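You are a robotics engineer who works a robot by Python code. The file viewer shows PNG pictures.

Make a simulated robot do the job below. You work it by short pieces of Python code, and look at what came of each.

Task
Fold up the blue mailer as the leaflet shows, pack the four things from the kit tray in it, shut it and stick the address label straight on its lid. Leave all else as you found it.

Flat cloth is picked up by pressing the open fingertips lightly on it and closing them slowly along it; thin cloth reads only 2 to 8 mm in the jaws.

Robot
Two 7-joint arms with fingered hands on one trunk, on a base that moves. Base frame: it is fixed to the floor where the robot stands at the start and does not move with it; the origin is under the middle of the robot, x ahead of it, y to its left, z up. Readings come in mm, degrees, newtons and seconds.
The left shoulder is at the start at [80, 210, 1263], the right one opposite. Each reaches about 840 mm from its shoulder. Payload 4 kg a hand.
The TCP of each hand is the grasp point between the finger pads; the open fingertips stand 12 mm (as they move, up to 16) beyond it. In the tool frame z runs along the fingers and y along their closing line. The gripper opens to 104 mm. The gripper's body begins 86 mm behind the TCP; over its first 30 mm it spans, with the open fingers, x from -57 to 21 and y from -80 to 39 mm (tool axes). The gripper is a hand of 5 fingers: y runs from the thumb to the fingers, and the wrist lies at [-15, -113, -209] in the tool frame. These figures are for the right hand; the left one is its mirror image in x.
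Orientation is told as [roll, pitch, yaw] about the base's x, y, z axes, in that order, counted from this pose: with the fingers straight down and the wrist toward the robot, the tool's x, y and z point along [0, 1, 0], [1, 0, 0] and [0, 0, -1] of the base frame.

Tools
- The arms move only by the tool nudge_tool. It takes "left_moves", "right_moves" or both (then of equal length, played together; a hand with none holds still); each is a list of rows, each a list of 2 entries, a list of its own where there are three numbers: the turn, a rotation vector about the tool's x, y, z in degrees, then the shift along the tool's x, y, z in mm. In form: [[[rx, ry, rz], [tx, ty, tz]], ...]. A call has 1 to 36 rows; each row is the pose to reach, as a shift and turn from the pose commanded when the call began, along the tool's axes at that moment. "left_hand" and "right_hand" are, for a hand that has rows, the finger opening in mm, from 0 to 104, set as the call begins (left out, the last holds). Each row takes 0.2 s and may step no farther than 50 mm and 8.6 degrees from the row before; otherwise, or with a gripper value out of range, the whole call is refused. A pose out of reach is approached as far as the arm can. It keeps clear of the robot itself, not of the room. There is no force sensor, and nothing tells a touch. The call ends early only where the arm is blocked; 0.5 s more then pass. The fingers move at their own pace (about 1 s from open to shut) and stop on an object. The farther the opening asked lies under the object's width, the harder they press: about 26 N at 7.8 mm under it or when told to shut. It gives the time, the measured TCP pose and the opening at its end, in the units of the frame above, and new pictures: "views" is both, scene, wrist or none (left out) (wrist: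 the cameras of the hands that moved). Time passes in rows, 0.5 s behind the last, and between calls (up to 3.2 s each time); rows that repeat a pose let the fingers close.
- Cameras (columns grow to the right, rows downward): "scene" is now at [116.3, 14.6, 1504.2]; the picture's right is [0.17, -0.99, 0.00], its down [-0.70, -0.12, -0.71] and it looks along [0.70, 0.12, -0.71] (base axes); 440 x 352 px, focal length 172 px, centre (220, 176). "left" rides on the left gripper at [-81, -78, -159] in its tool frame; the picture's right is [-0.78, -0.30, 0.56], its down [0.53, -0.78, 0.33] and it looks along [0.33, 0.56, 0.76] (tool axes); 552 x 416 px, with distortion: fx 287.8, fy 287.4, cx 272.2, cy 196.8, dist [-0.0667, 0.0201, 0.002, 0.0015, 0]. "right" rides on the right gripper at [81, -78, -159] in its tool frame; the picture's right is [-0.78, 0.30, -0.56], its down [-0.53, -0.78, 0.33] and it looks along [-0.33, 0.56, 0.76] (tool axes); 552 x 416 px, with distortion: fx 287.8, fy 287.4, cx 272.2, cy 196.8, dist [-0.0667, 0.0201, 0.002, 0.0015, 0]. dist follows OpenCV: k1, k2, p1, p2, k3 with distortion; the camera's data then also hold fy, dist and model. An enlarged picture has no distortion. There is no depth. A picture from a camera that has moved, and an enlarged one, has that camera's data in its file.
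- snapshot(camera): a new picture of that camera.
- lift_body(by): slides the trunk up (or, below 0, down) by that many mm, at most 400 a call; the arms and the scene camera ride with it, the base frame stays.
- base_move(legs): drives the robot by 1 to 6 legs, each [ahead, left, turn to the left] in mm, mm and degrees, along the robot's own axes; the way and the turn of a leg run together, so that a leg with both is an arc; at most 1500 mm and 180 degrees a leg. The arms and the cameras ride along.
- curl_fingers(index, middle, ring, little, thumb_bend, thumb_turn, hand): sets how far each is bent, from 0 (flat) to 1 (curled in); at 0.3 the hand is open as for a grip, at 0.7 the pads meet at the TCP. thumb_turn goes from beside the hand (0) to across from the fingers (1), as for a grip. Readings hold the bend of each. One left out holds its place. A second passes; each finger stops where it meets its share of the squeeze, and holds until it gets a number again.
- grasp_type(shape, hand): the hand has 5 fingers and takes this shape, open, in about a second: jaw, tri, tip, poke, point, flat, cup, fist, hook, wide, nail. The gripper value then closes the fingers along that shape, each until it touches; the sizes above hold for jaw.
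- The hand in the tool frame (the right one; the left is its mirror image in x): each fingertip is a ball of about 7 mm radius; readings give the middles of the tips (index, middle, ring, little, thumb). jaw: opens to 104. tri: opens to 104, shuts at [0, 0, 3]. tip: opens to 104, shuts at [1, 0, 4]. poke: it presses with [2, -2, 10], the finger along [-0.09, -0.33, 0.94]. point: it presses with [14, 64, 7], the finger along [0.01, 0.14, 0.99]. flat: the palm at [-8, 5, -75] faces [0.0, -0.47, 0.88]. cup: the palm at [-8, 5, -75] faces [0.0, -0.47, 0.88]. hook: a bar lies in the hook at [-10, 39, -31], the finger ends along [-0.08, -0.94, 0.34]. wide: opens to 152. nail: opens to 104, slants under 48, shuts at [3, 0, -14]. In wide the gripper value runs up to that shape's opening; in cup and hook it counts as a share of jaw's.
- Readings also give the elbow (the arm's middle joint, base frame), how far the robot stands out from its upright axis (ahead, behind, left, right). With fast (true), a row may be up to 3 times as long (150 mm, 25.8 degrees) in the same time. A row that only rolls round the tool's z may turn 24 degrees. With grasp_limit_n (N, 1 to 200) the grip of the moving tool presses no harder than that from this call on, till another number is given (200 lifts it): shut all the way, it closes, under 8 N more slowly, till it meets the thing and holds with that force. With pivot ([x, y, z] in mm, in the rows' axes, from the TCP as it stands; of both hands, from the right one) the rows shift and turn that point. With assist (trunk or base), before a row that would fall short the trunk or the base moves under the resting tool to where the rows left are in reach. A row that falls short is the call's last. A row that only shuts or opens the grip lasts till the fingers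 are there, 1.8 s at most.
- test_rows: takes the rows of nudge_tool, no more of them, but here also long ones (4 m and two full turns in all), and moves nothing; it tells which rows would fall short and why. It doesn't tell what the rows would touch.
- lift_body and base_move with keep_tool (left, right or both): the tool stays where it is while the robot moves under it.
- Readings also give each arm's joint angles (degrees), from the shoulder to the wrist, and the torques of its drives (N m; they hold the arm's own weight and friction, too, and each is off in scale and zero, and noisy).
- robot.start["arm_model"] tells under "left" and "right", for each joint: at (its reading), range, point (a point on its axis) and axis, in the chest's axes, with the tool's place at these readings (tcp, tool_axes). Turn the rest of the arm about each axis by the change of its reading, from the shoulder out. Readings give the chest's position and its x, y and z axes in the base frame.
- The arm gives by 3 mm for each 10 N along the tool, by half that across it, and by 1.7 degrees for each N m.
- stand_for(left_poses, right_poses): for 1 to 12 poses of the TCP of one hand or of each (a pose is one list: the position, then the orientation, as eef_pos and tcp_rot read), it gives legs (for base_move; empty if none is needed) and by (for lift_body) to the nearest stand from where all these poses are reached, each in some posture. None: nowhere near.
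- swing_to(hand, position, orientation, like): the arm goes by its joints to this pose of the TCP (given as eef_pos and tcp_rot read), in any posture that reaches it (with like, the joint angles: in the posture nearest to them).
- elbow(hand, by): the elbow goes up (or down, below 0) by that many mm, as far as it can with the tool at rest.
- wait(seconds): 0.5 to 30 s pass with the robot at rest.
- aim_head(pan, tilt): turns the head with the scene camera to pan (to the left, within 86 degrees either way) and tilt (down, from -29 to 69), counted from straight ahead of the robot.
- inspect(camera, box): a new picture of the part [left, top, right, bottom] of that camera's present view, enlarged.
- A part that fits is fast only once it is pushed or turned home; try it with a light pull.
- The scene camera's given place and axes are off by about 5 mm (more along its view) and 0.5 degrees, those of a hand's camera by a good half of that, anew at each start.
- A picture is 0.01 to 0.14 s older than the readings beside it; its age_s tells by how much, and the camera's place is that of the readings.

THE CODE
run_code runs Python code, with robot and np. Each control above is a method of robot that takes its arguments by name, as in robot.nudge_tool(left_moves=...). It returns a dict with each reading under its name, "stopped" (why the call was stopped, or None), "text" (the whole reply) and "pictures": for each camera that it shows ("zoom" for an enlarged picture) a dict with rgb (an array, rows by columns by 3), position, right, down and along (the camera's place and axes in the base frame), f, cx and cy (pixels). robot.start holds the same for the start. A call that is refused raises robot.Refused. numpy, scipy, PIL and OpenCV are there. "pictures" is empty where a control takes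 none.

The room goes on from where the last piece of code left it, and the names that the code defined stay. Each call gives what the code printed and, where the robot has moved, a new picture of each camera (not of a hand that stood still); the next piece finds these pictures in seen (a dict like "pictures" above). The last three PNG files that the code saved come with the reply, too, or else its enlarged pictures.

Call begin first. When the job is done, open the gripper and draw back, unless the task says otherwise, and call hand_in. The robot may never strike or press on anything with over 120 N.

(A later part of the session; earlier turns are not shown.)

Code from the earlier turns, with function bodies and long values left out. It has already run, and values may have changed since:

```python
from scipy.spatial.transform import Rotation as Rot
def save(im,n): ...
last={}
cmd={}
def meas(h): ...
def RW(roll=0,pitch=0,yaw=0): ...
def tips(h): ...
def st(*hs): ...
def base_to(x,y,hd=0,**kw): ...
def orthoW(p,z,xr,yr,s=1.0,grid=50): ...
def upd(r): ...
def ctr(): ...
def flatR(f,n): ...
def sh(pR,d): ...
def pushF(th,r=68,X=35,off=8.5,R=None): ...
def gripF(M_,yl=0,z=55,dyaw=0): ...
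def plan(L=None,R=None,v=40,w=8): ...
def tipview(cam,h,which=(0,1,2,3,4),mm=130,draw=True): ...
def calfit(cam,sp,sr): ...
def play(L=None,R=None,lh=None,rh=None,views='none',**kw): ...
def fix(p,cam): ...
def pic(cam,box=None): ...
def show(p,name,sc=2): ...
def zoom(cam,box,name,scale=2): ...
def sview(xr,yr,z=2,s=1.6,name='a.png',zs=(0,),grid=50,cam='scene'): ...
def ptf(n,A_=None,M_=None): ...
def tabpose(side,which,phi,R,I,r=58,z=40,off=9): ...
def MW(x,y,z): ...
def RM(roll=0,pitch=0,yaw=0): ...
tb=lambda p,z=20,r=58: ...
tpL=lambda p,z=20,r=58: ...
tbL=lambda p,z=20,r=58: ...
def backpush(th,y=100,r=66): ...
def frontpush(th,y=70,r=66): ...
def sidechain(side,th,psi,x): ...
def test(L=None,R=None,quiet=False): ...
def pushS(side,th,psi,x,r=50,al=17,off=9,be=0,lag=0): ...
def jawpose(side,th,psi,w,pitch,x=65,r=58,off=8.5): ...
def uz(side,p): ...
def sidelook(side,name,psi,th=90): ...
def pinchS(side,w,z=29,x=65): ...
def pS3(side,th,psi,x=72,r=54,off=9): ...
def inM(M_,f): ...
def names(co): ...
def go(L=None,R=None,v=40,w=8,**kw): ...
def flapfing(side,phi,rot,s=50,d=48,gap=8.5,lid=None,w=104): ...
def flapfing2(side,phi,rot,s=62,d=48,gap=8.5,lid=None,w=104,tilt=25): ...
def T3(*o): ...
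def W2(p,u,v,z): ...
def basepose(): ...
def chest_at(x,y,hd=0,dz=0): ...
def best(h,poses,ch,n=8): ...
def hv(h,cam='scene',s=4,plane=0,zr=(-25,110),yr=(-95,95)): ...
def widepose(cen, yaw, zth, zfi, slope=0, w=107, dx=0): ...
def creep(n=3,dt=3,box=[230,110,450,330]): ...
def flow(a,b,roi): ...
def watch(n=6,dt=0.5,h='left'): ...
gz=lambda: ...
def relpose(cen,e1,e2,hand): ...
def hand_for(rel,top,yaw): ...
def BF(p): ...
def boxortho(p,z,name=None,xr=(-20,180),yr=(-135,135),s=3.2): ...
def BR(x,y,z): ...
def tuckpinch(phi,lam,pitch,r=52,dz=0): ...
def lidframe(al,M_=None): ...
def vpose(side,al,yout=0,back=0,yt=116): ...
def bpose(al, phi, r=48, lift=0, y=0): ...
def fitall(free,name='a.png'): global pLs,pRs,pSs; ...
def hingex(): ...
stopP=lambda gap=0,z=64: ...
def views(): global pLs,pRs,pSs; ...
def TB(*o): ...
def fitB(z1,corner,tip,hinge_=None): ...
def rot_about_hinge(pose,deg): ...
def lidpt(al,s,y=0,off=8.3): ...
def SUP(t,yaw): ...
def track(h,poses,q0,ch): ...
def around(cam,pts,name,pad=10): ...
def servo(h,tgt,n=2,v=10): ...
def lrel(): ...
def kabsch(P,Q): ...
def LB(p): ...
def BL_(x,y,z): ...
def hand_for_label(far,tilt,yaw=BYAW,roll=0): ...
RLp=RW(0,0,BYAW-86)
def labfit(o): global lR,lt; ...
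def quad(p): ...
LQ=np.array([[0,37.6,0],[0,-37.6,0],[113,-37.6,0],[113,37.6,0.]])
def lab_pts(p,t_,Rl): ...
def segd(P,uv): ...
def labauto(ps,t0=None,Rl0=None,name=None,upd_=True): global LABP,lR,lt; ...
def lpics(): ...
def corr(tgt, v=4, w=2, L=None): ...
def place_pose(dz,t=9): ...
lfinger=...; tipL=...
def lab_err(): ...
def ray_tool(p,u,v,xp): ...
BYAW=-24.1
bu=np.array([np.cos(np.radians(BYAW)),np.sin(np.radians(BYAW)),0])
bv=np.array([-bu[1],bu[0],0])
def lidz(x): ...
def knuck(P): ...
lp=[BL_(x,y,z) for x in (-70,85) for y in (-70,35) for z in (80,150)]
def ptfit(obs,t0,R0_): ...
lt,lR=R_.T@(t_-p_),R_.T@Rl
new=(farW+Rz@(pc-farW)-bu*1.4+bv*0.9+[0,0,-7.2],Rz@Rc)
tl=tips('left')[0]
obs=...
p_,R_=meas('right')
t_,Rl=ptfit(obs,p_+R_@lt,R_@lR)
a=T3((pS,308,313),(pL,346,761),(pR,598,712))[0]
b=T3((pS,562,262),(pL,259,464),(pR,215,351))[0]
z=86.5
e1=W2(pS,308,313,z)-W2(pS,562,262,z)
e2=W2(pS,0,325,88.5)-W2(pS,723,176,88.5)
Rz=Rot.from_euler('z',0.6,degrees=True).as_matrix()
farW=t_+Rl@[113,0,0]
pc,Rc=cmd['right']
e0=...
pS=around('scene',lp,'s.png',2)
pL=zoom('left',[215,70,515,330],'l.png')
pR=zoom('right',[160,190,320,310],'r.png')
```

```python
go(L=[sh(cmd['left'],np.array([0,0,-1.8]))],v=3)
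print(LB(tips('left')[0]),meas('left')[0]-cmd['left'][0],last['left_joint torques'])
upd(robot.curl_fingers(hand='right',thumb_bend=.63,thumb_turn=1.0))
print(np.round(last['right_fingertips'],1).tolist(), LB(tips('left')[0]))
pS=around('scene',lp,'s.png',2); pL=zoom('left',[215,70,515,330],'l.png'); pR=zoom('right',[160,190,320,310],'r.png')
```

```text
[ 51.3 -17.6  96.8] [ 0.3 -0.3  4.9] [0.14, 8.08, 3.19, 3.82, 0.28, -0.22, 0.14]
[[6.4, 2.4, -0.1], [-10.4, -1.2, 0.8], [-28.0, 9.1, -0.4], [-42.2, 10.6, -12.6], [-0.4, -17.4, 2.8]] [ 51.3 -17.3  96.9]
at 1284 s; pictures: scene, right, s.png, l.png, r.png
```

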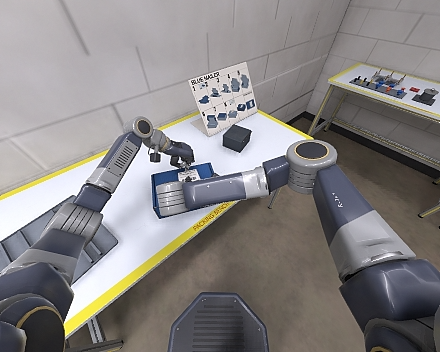

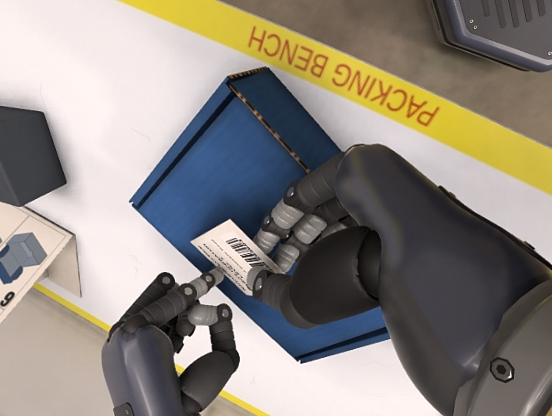

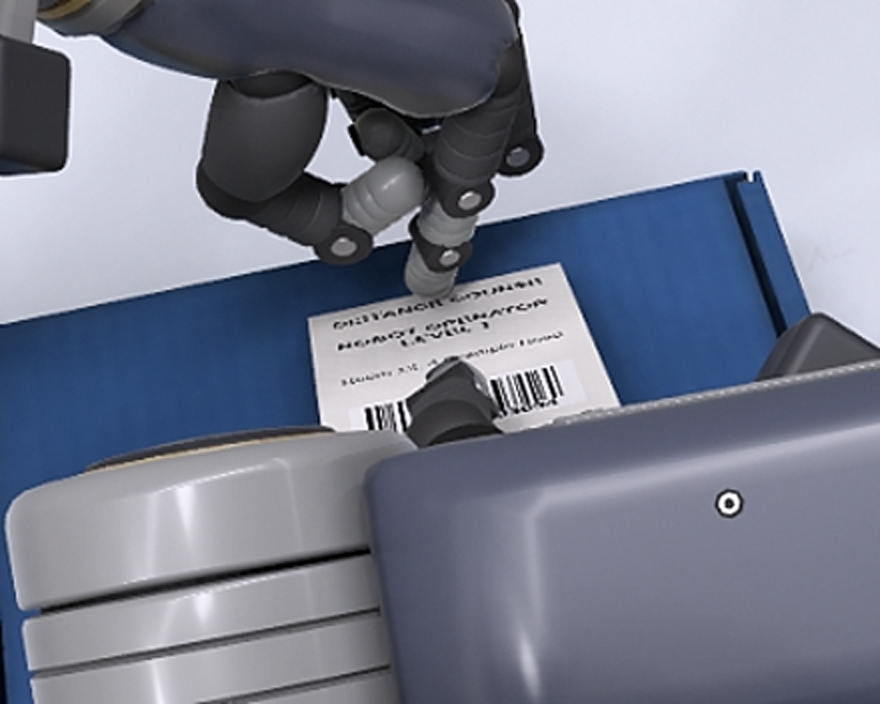

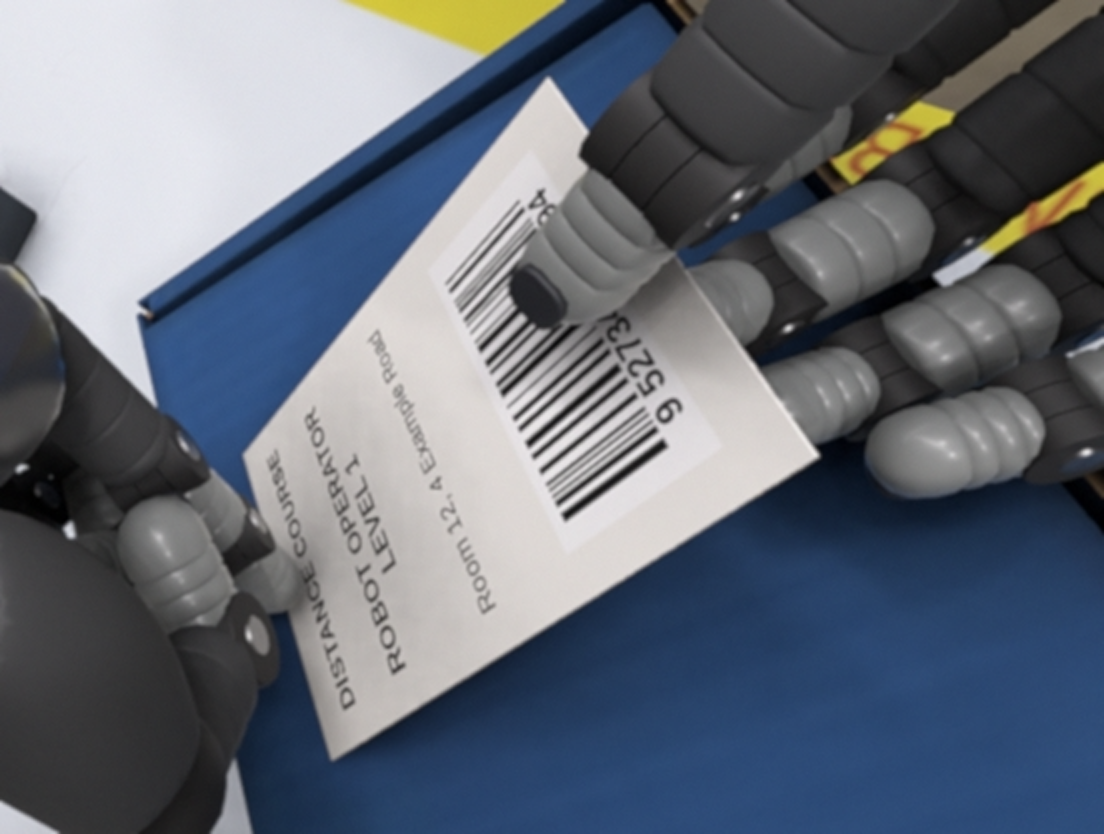

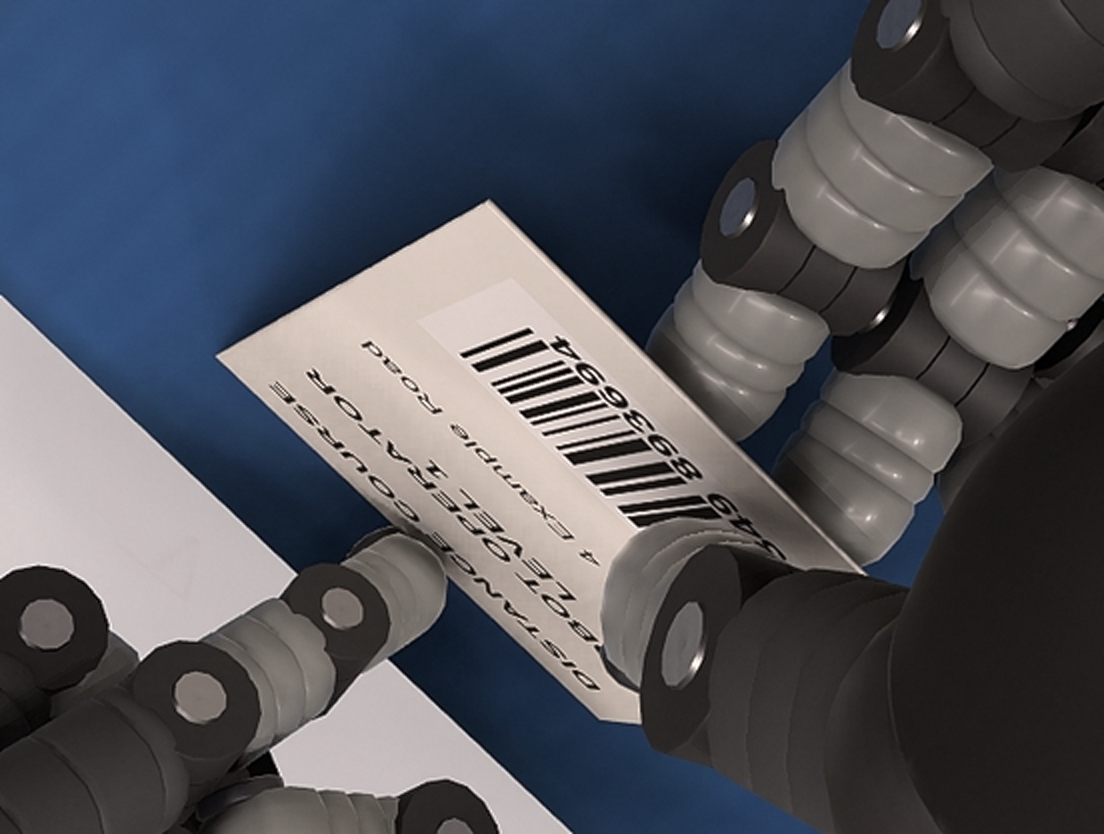

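```python
c0=cmd['right']
go(R=[sh(c0,-bu*10+[0,0,-6]),sh(c0,-bu*22+[0,0,-10]),sh(c0,-bu*40+[0,0,-10])],v=2.5)
print(meas('right')[0]-cmd['right'][0],np.round(last['right_fingertips'],1).tolist())
print(LB(tips('left')[0]),meas('left')[0]-cmd['left'][0],last['left_joint torques'])
pS=around('scene',lp,'s.png',2); pL=zoom('left',[215,100,552,360],'l.png'); pR=zoom('right',[110,100,330,310],'r.png')
```

```text
[ 1.  -0.4  0.9] [[6.4, 5.9, 2.3], [-10.4, -1.2, 0.8], [-28.0, 9.1, -0.4], [-42.2, 10.6, -12.6], [-0.4, -17.4, 2.8]]
[ 54.1 -16.7  93.6] [ 3.  -1.   1.7] [0.27, 9.78, 5.22, 6.23, 0.62, 0.57, 0.23]
at 1289 s; pictures: scene, right, left, s.png, l.png, r.png
```

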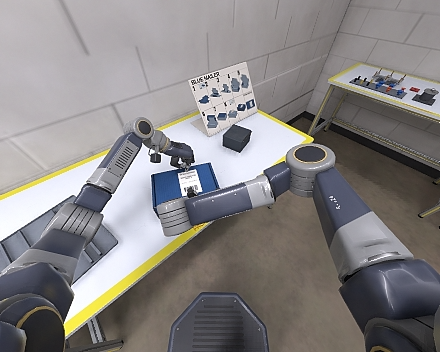

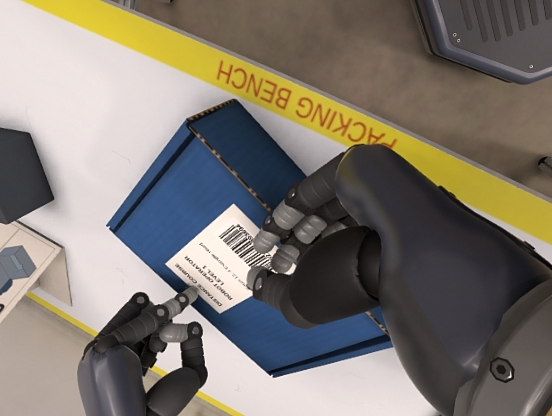

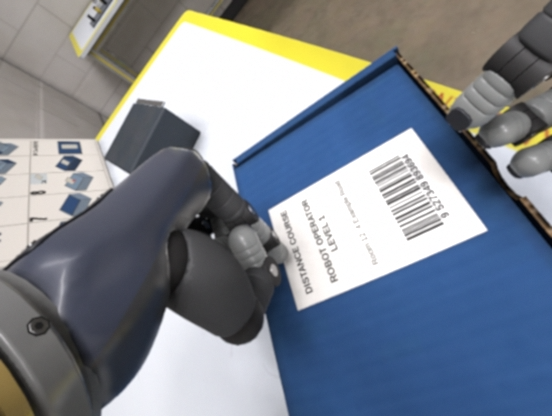

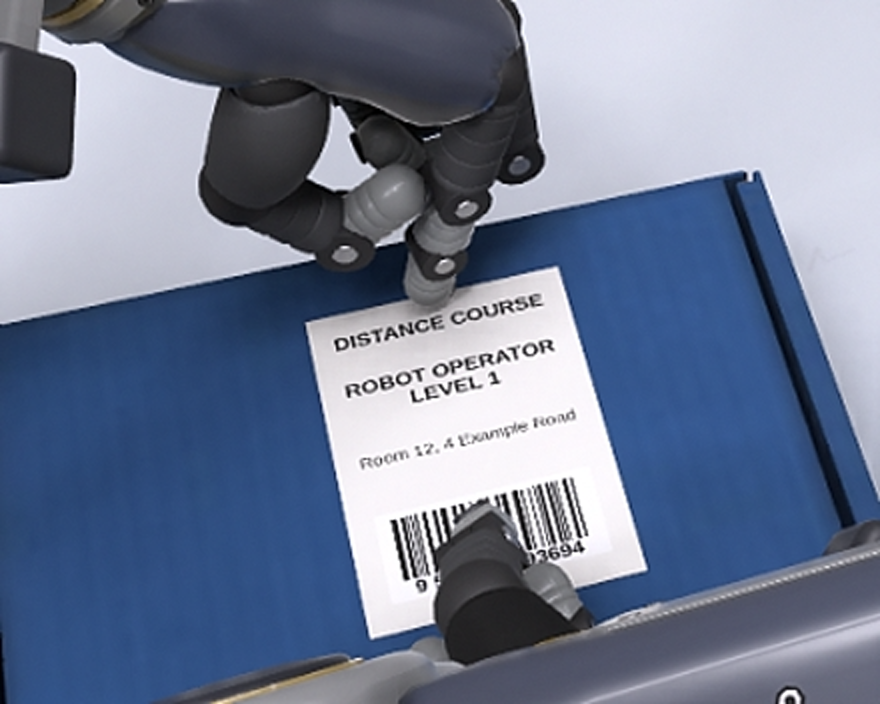

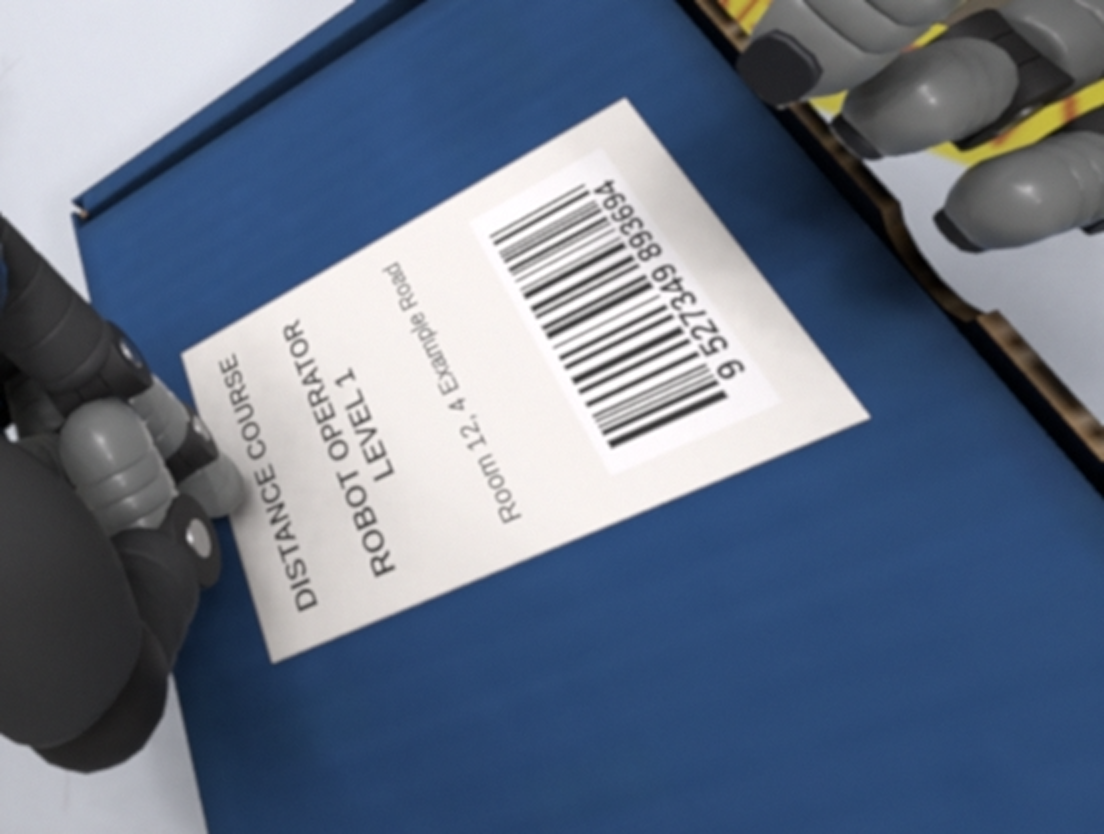

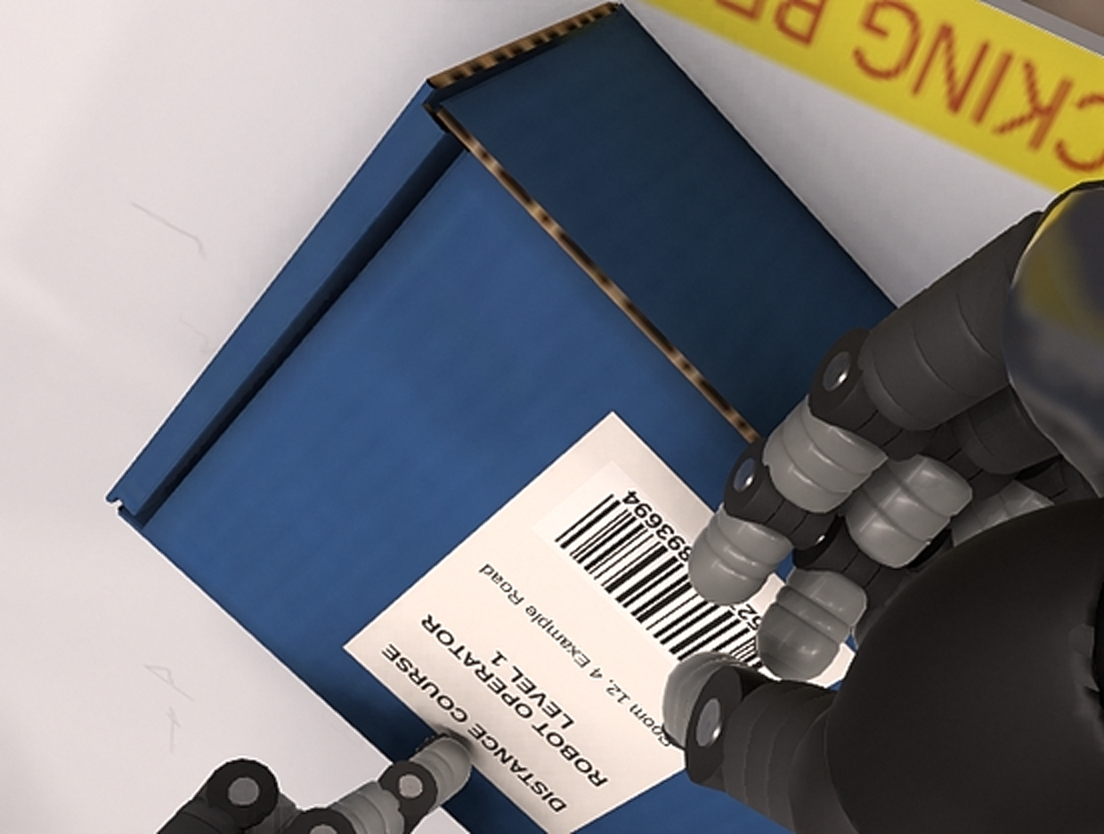

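```python
obs=[(pS,0,371,639),(pL,0,872,418),(pS,1,649,570),(pL,1,625,97),(pR,1,612,411),(pS,3,305,323),(pL,3,273,663),(pS,2,557,266),(pL,2,181,355),(pR,2,343,647)]
t_,Rl=ptfit(obs,BL_(-56,-18,80),Rot.from_euler('z',BYAW,degrees=True).as_matrix())
Rr=[sh(cmd['right'],-bu*25+[0,0,30]),sh(cmd['right'],-bu*25-bv*130+[0,0,90])]
print(test(R=Rr)); go(R=Rr,v=25)
st()
pS=around('scene',[BL_(x,y,z) for x in (-90,90) for y in (-128,128) for z in (20,100)],'s.png',2)
```

```text
roll -1.2 tilt -2.8 yaw-box 0.9 far [ 54.3 -18.   86.7] near [-58.5 -19.8  81.2] rms 0.69
every row is in reach
True
left pos [205.7 -27.4  96.3] rpy [   0.    -0.2 -110.2] err [ 2.4 -1.3  2.1] w 0.0 q [ 28.  59. -51.  61.  72. -80. -52.] elb [112.5 328.2 224.9]
right pos [  2.3 -84.  207.3] rpy [  39.4   66.1 -163.2] err [ 0.1 -1.  -1.2] w 7.7 q [  22.   90.  -94.  117.   51.  -90. -109.] elb [-290.5 -223.7  393.5]
at 1291 s; pictures: scene, right, s.png
```

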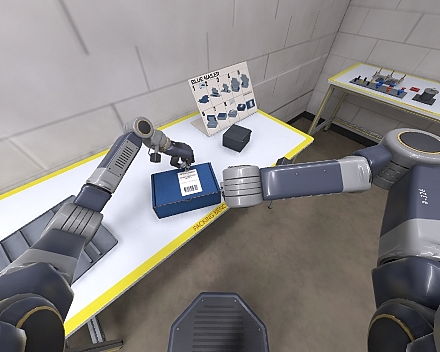

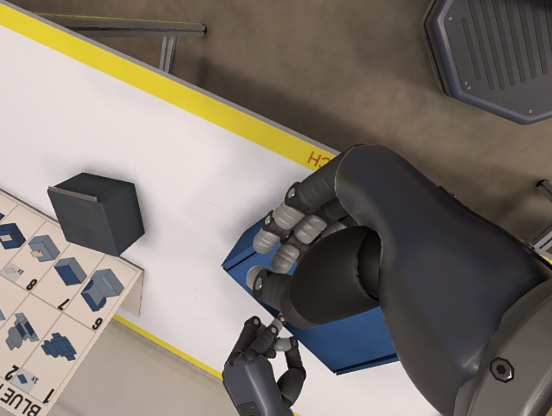

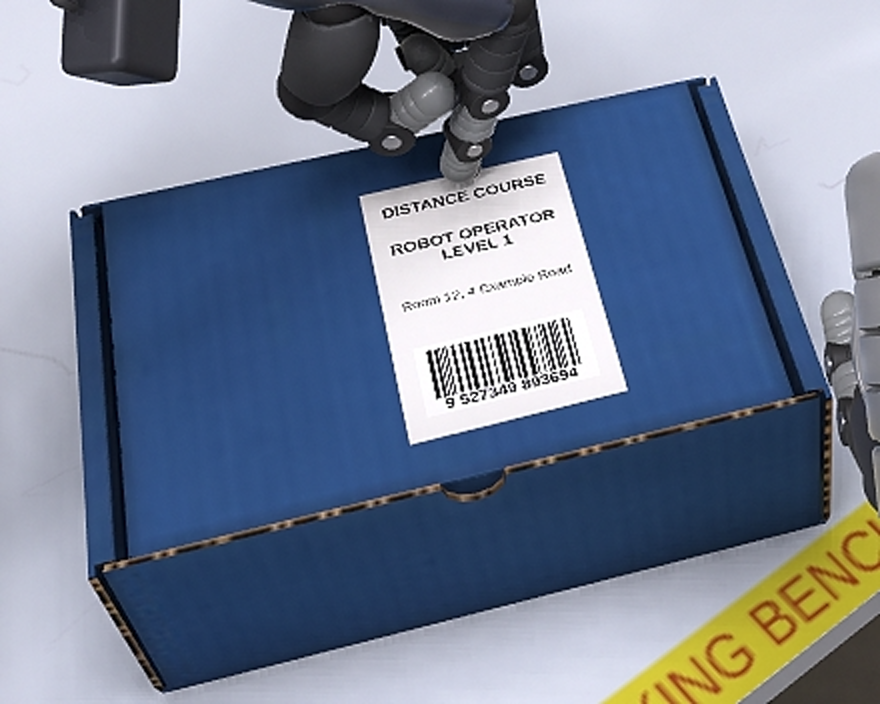

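```python
def onlid(p,u,v):
    z=83
    for i in range(4): X=W2(p,u,v,z); z=83.9+0.05*LB(X)[0]
    return LB(X)
ld=np.array([onlid(pS,*a) for a in ((103,203),(688,81),(793,395),(128,559))]); lb=np.array([onlid(pS,*a) for a in ((360,197),(557,152),(628,391),(411,445))])
def angs(q):
    a=lambda d:np.degrees(np.arctan2(d[1],d[0])); return np.array([a(q[0]-q[1])-90,a(q[3]-q[2])-90,a(q[0]-q[3]),a(q[1]-q[2])])
print(ld,lb,angs(ld),angs(lb),lb.mean(0)-ld.mean(0))
```

```text
[[  75.4  111.7   87.7]
 [  76.1 -113.5   87.7]
 [ -76.2 -112.9   80.1]
 [ -77.6  113.1   80. ]] [[ 52.4  19.3  86.5]
 [ 54.1 -56.2  86.6]
 [-58.9 -58.   81. ]
 [-60.   18.   80.9]] [ 0.2  0.3 -0.5 -0.2] [1.3 0.8 0.7 0.9] [ -2.5 -18.8  -0.1]
at 1291 s; pictures: none, as the robot has not moved
```

```python
def press(x,y,depth=8,hold=6,verbose=True):
    zc=83.9+0.05*x+7.3
    go(L=[sh(cmd['left'],np.array([0,0,max(0,zc+14-(cmd['left'][0]+RLp@tipL)[2])])),lfinger(BL_(x,y,zc+14)),lfinger(BL_(x,y,zc+4))],v=10)
    t0=np.array(last['left_joint torques']); e0=meas('left')[0]-cmd['left'][0]
    go(L=[lfinger(BL_(x,y,zc-depth-e0[2]))]+[None]*hold,v=3)
    print((x,y),'tip',LB(tips('left')[0]),'err',meas('left')[0]-cmd['left'][0]-e0,'dtq',np.round(np.array(last['left_joint torques'])-t0,1))
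    go(L=[lfinger(BL_(x,y,zc+14))],v=5)
press(-3,-19)
pS=around('scene',[BL_(x,y,z) for x in (-90,90) for y in (-128,128) for z in (20,100)],'s.png',2)
```

```text
(-3, -19) tip [ -2.  -18.8  91.9] err [ 1.4 -2.5  7. ] dtq [-0.3 -3.2 -5.  -4.7 -0.9 -1.1 -0.2]
at 1298 s; pictures: scene, left, s.png
```

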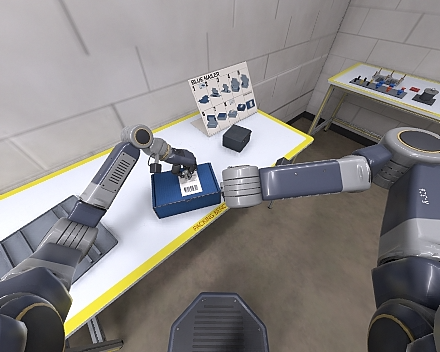

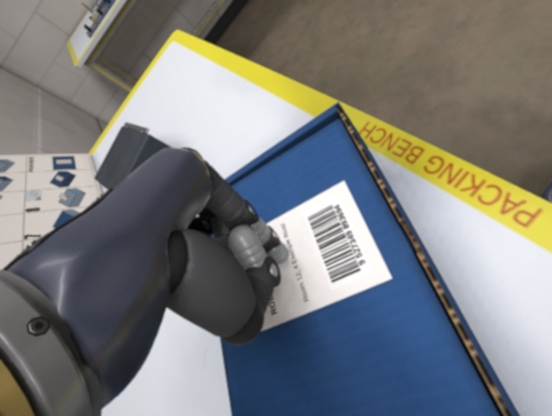

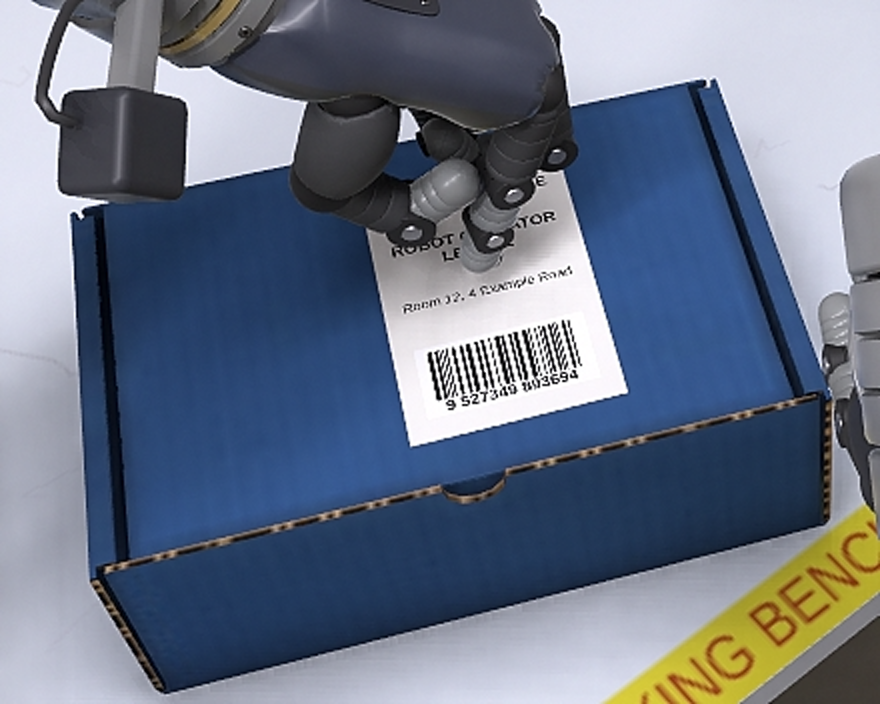

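```python
for (x,y) in [(41,-19),(41,6),(41,-44),(19,-33),(19,-5),(-3,6),(-3,-44),(-25,-33),(-25,-5),(-47,6),(-47,-19),(-47,-44)]:
    press(x,y,depth=6,hold=4)
pS=around('scene',[BL_(x,y,z) for x in (-90,90) for y in (-128,128) for z in (20,100)],'s.png',2)
```

```text
(41, -19) tip [ 41.6 -18.1  93.5] err [-0.3 -0.4  5. ] dtq [-0.2 -2.7 -3.1 -3.8 -0.6 -0.2 -0.2]
(41, 6) tip [41.   7.2 93.7] err [0.2 0.8 5.9] dtq [ 0.  -2.1 -2.8 -2.5 -0.6 -0.7 -0. ]
(41, -44) tip [ 41.8 -44.4  92.6] err [-0.4 -1.4  5.2] dtq [ 0.4 -2.  -2.9 -2.3 -0.6 -0.8 -0.1]
(19, -33) tip [ 19.3 -32.6  92.4] err [-1.7  0.9  4.5] dtq [ 0.7 -2.1 -2.8 -2.2 -0.7 -0.9 -0.1]
(19, -5) tip [19.8 -5.1 93.4] err [-1.3 -1.3  6.7] dtq [ 0.5 -2.9 -3.4 -2.8 -0.7 -0.8 -0.1]
(-3, 6) tip [-3.1  8.1 92.2] err [ 1.7 -1.6  5.8] dtq [-0.3 -2.6 -3.9 -4.1 -0.8 -0.9 -0.1]
(-3, -44) tip [ -3.7 -43.4  92.2] err [-0.7 -2.4  5.8] dtq [ 0.6 -1.6 -2.7 -3.2 -0.8 -0.7 -0.2]
(-25, -33) tip [-24.1 -32.2  91. ] err [ 0.1 -3.5  5.3] dtq [ 0.6 -2.4 -4.2 -4.2 -1.  -1.1 -0.2]
(-25, -5) tip [-24.8  -4.3  90.7] err [-2.  -1.6  5.8] dtq [ 0.2 -2.4 -3.8 -3.8 -1.  -0.7 -0.3]
(-47, 6) tip [-47.6   5.8  89.1] err [-1.2 -2.9  4.9] dtq [ 0.3 -3.2 -5.4 -4.9 -1.1 -1.8 -0.1]
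(-47, -19) tip [-46.4 -19.   89.6] err [-0.9 -3.1  5.4] dtq [-0.1 -2.7 -4.6 -5.5 -1.  -1.1 -0.2]
(-47, -44) tip [-45.9 -43.8  90.2] err [-1.  -1.2  7.3] dtq [-0.1 -2.7 -5.  -4.6 -0.7 -1.5 -0.1]
at 1355 s; pictures: scene, left, s.png
```

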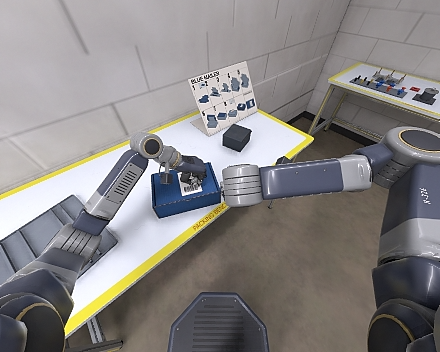

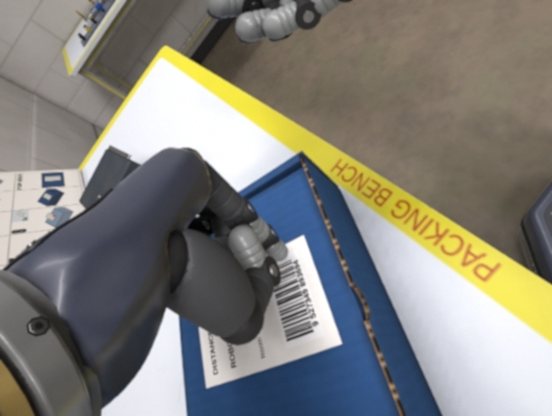

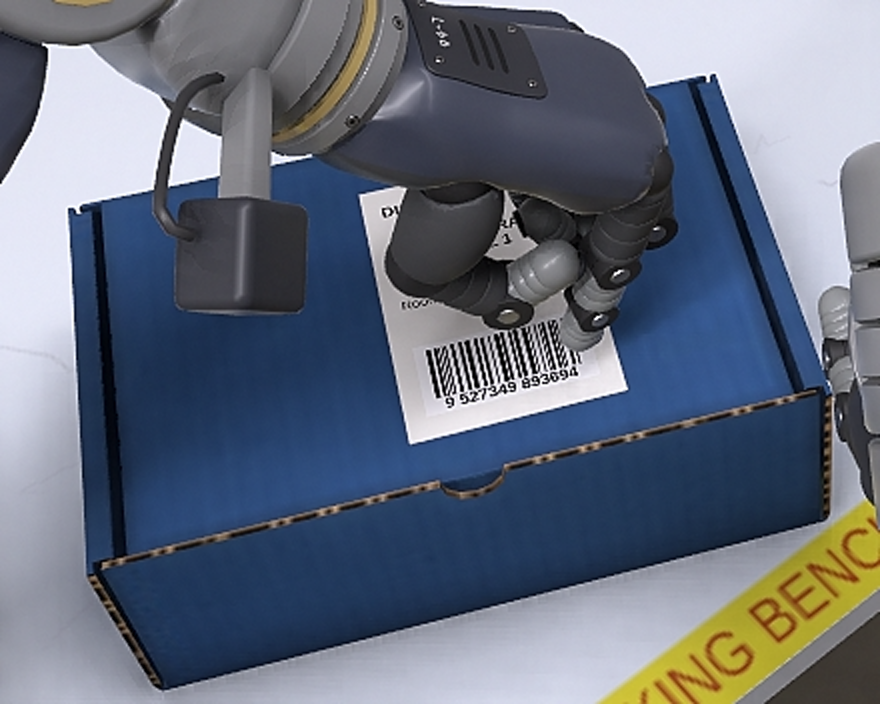

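```python
go(L=[lfinger(BL_(-3,-19,108))],v=10)
bx_=[BL_(x,y,z) for x in (-90,90) for y in (-128,128) for z in (20,100)]
pA=around('scene',bx_,'s0.png',2)
e0=meas('left')[0]-cmd['left'][0]; t0=np.array(last['left_joint torques'])
go(L=[lfinger(BL_(-3,-19,96-e0[2])),lfinger(BL_(-3,-19,89.3-e0[2]))],v=3)
print(LB(tips('left')[0]),np.round(np.array(last['left_joint torques'])-t0,1))
go(L=[sh(cmd['left'],bv*10)],v=2)
print(LB(tips('left')[0]),np.round(np.array(last['left_joint torques'])-t0,1))
go(L=[sh(cmd['left'],np.array([0,0,18.]))],v=4)
go(L=[lfinger(BL_(-3,-19,108))],v=10)
pB=around('scene',bx_,'s1.png',2)
```

```text
[ -1.3 -19.7  91.6] [-0.5 -0.7 -1.4 -1.3 -0.3 -0.3 -0.1]
[ -0.7 -12.2  91.1] [ 0.4 -0.7 -1.7 -2.4 -0.7 -0.3 -0.2]
at 1363 s; pictures: scene, left, s0.png, s1.png
```

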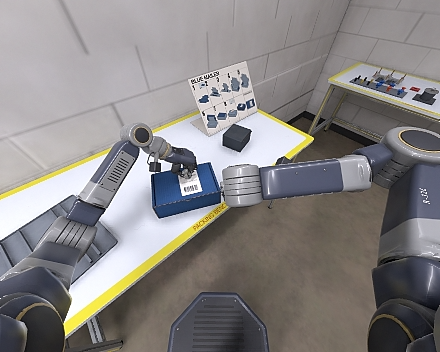

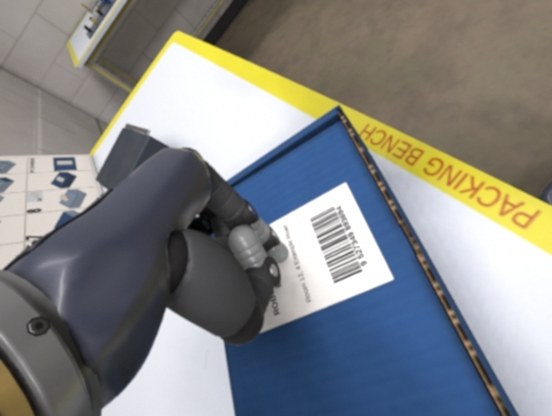

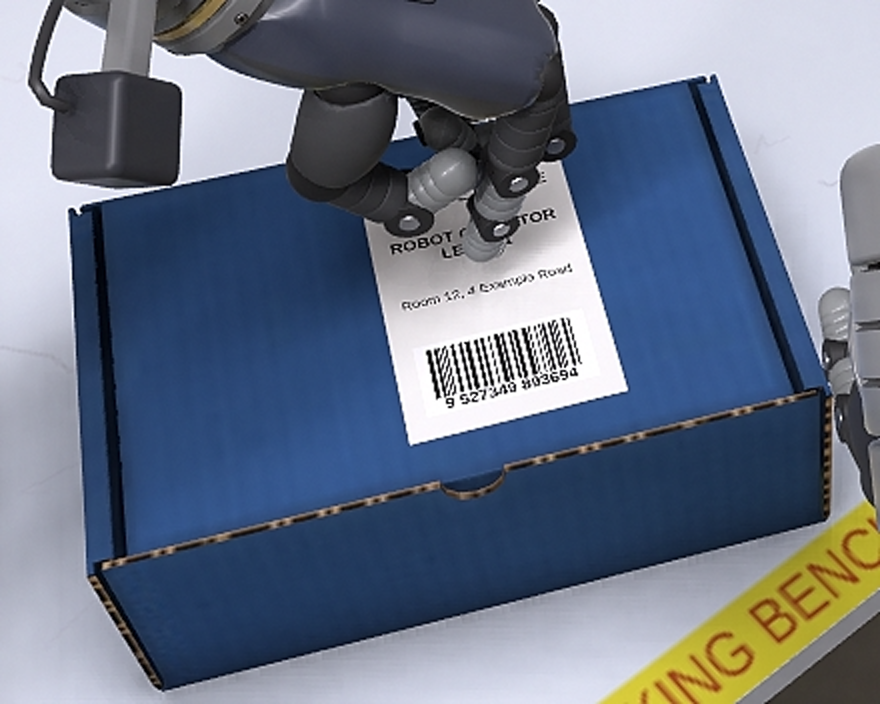

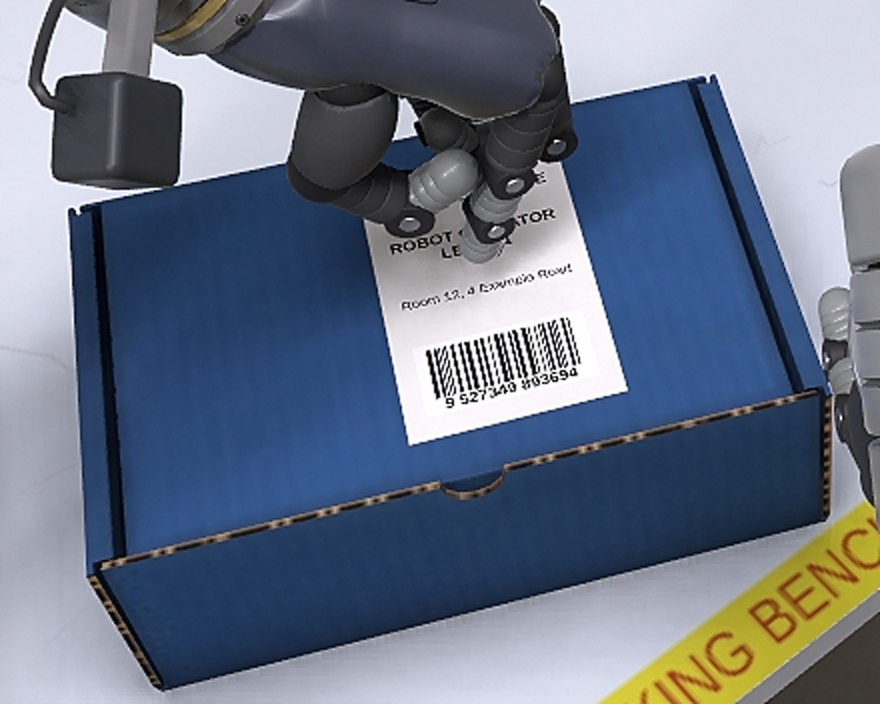

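```python
Lw=[sh(cmd['left'],np.array([0,0,70.])),(np.array([225,190,280.]),RW(0,-15,-88))]
print(test(L=Lw)); go(L=Lw,v=30)
upd(robot.grasp_type(shape='jaw',hand='left')); upd(robot.grasp_type(shape='jaw',hand='right'))
Rr=[(np.array([-20,-200,290.]),SUP(10,-25))]
print(test(R=Rr)); go(R=Rr,v=30); upd(robot.wait(seconds=10)); st()
pS=around('scene',bx_,'s.png',3); pL=around('left',bx_,'l.png',3); pR=around('right',bx_,'r.png',3)
```

```text
every row is in reach
True
every row is in reach
True
left pos [226.4 187.7 279.4] rpy [  0.1 -15.1 -88.2] err [ 1.4 -2.3 -0.6] w 102.8 q [ 63.  58. -33.  96.  86. -99. -32.] elb [ 88.9 472.  216.3]
right pos [ -19.1 -198.9  287.9] rpy [  0.4  80.  155.1] err [ 0.9  1.1 -2.1] w 96.6 q [  52.   91.  -79.  117.   62.  -71. -127.] elb [-450.2 -247.   391. ]
at 1385 s; pictures: scene, right, left, s.png, l.png, r.png
```

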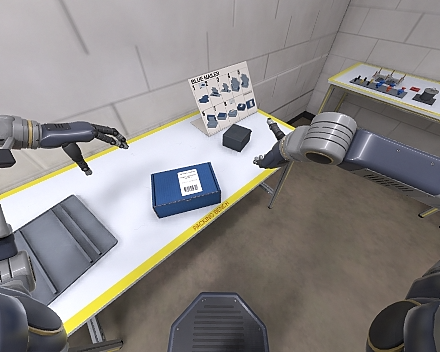

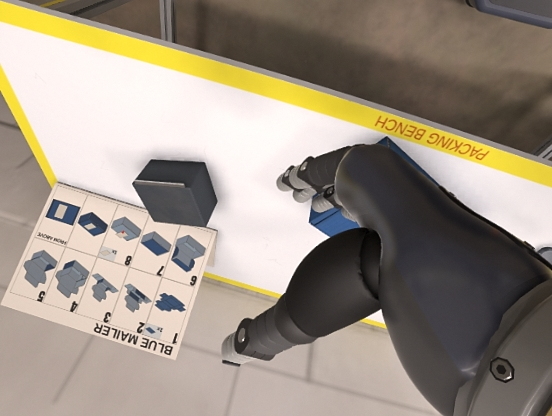

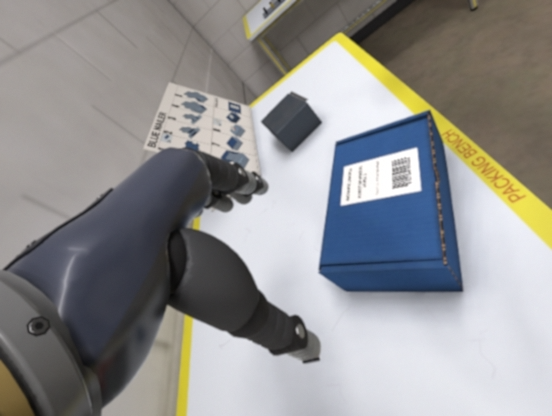

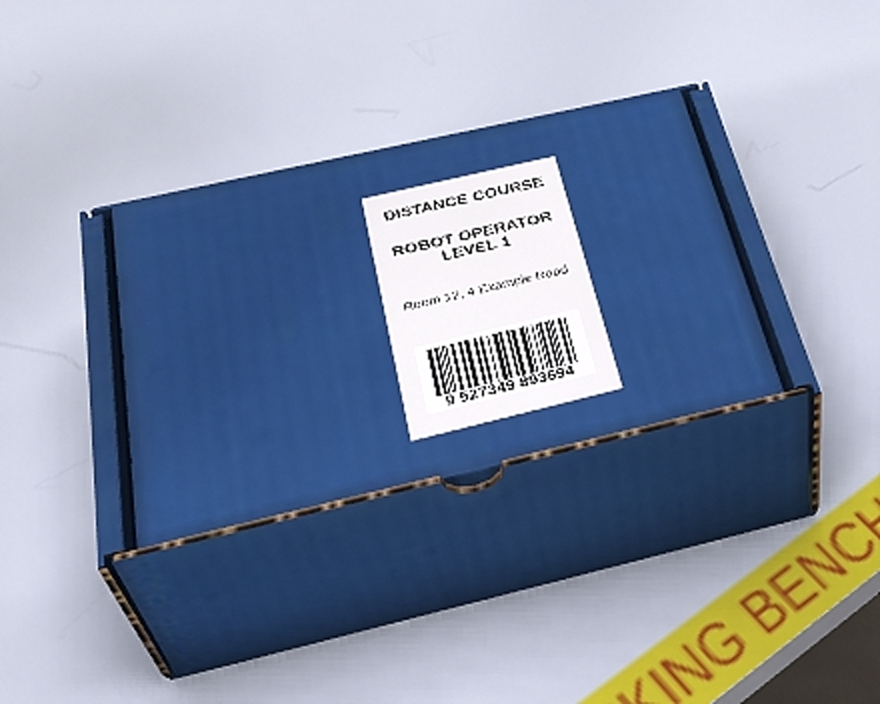

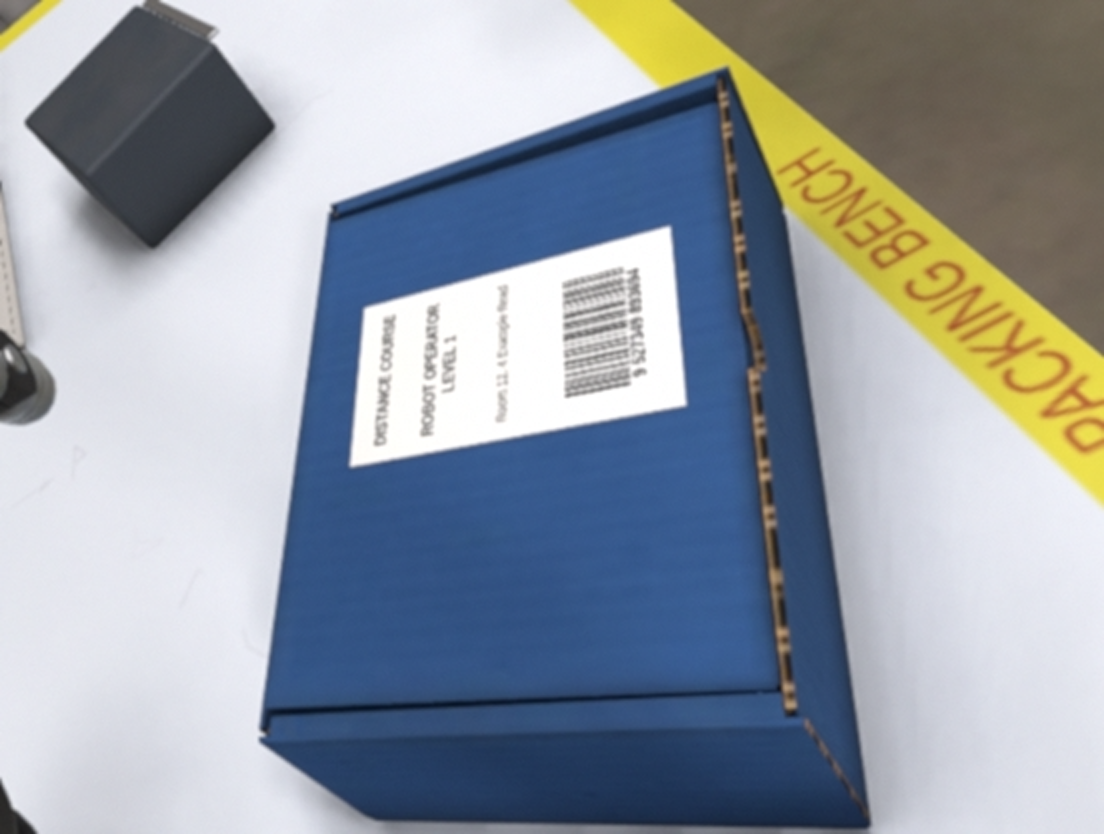

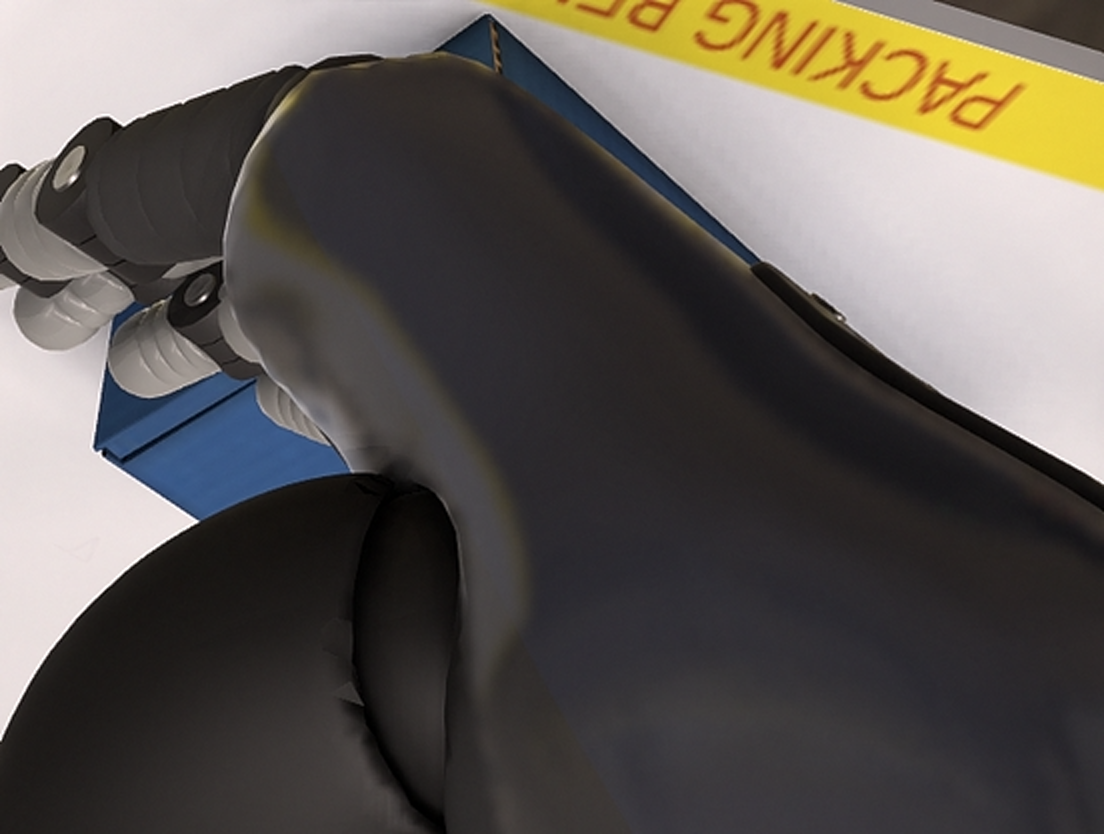

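```python
r=base_to(-560,40,0); st()
p0=fix(robot.start['pictures']['scene'],'scene'); p1=pic('scene')
a=orthoW(p0,10,(-50,700),(-750,750),0.7,100); b=orthoW(p1,10,(-50,700),(-750,750),0.7,100)
save(np.vstack([np.array(a),np.array(b)]),'cmp.png')
```

```text
base [-564.3   38.1] 0.7999999999999972 None
left pos [-100.   356.5  279.7] rpy [  0.1 -15.2 -46.3] err [0. 0. 0.] w 102.8 q [ 63.  58. -33.  96.  86. -99. -32.] elb [-389.2  474.7  218.4]
right pos [-21.  -95.9 287. ] rpy [   0.5   80.  -162.7] err [0. 0. 0.] w 96.6 q [  52.   91.  -79.  117.   62.  -71. -127.] elb [-304.5 -414.   391.8]
at 1392 s; pictures: scene, right, left, cmp.png
```

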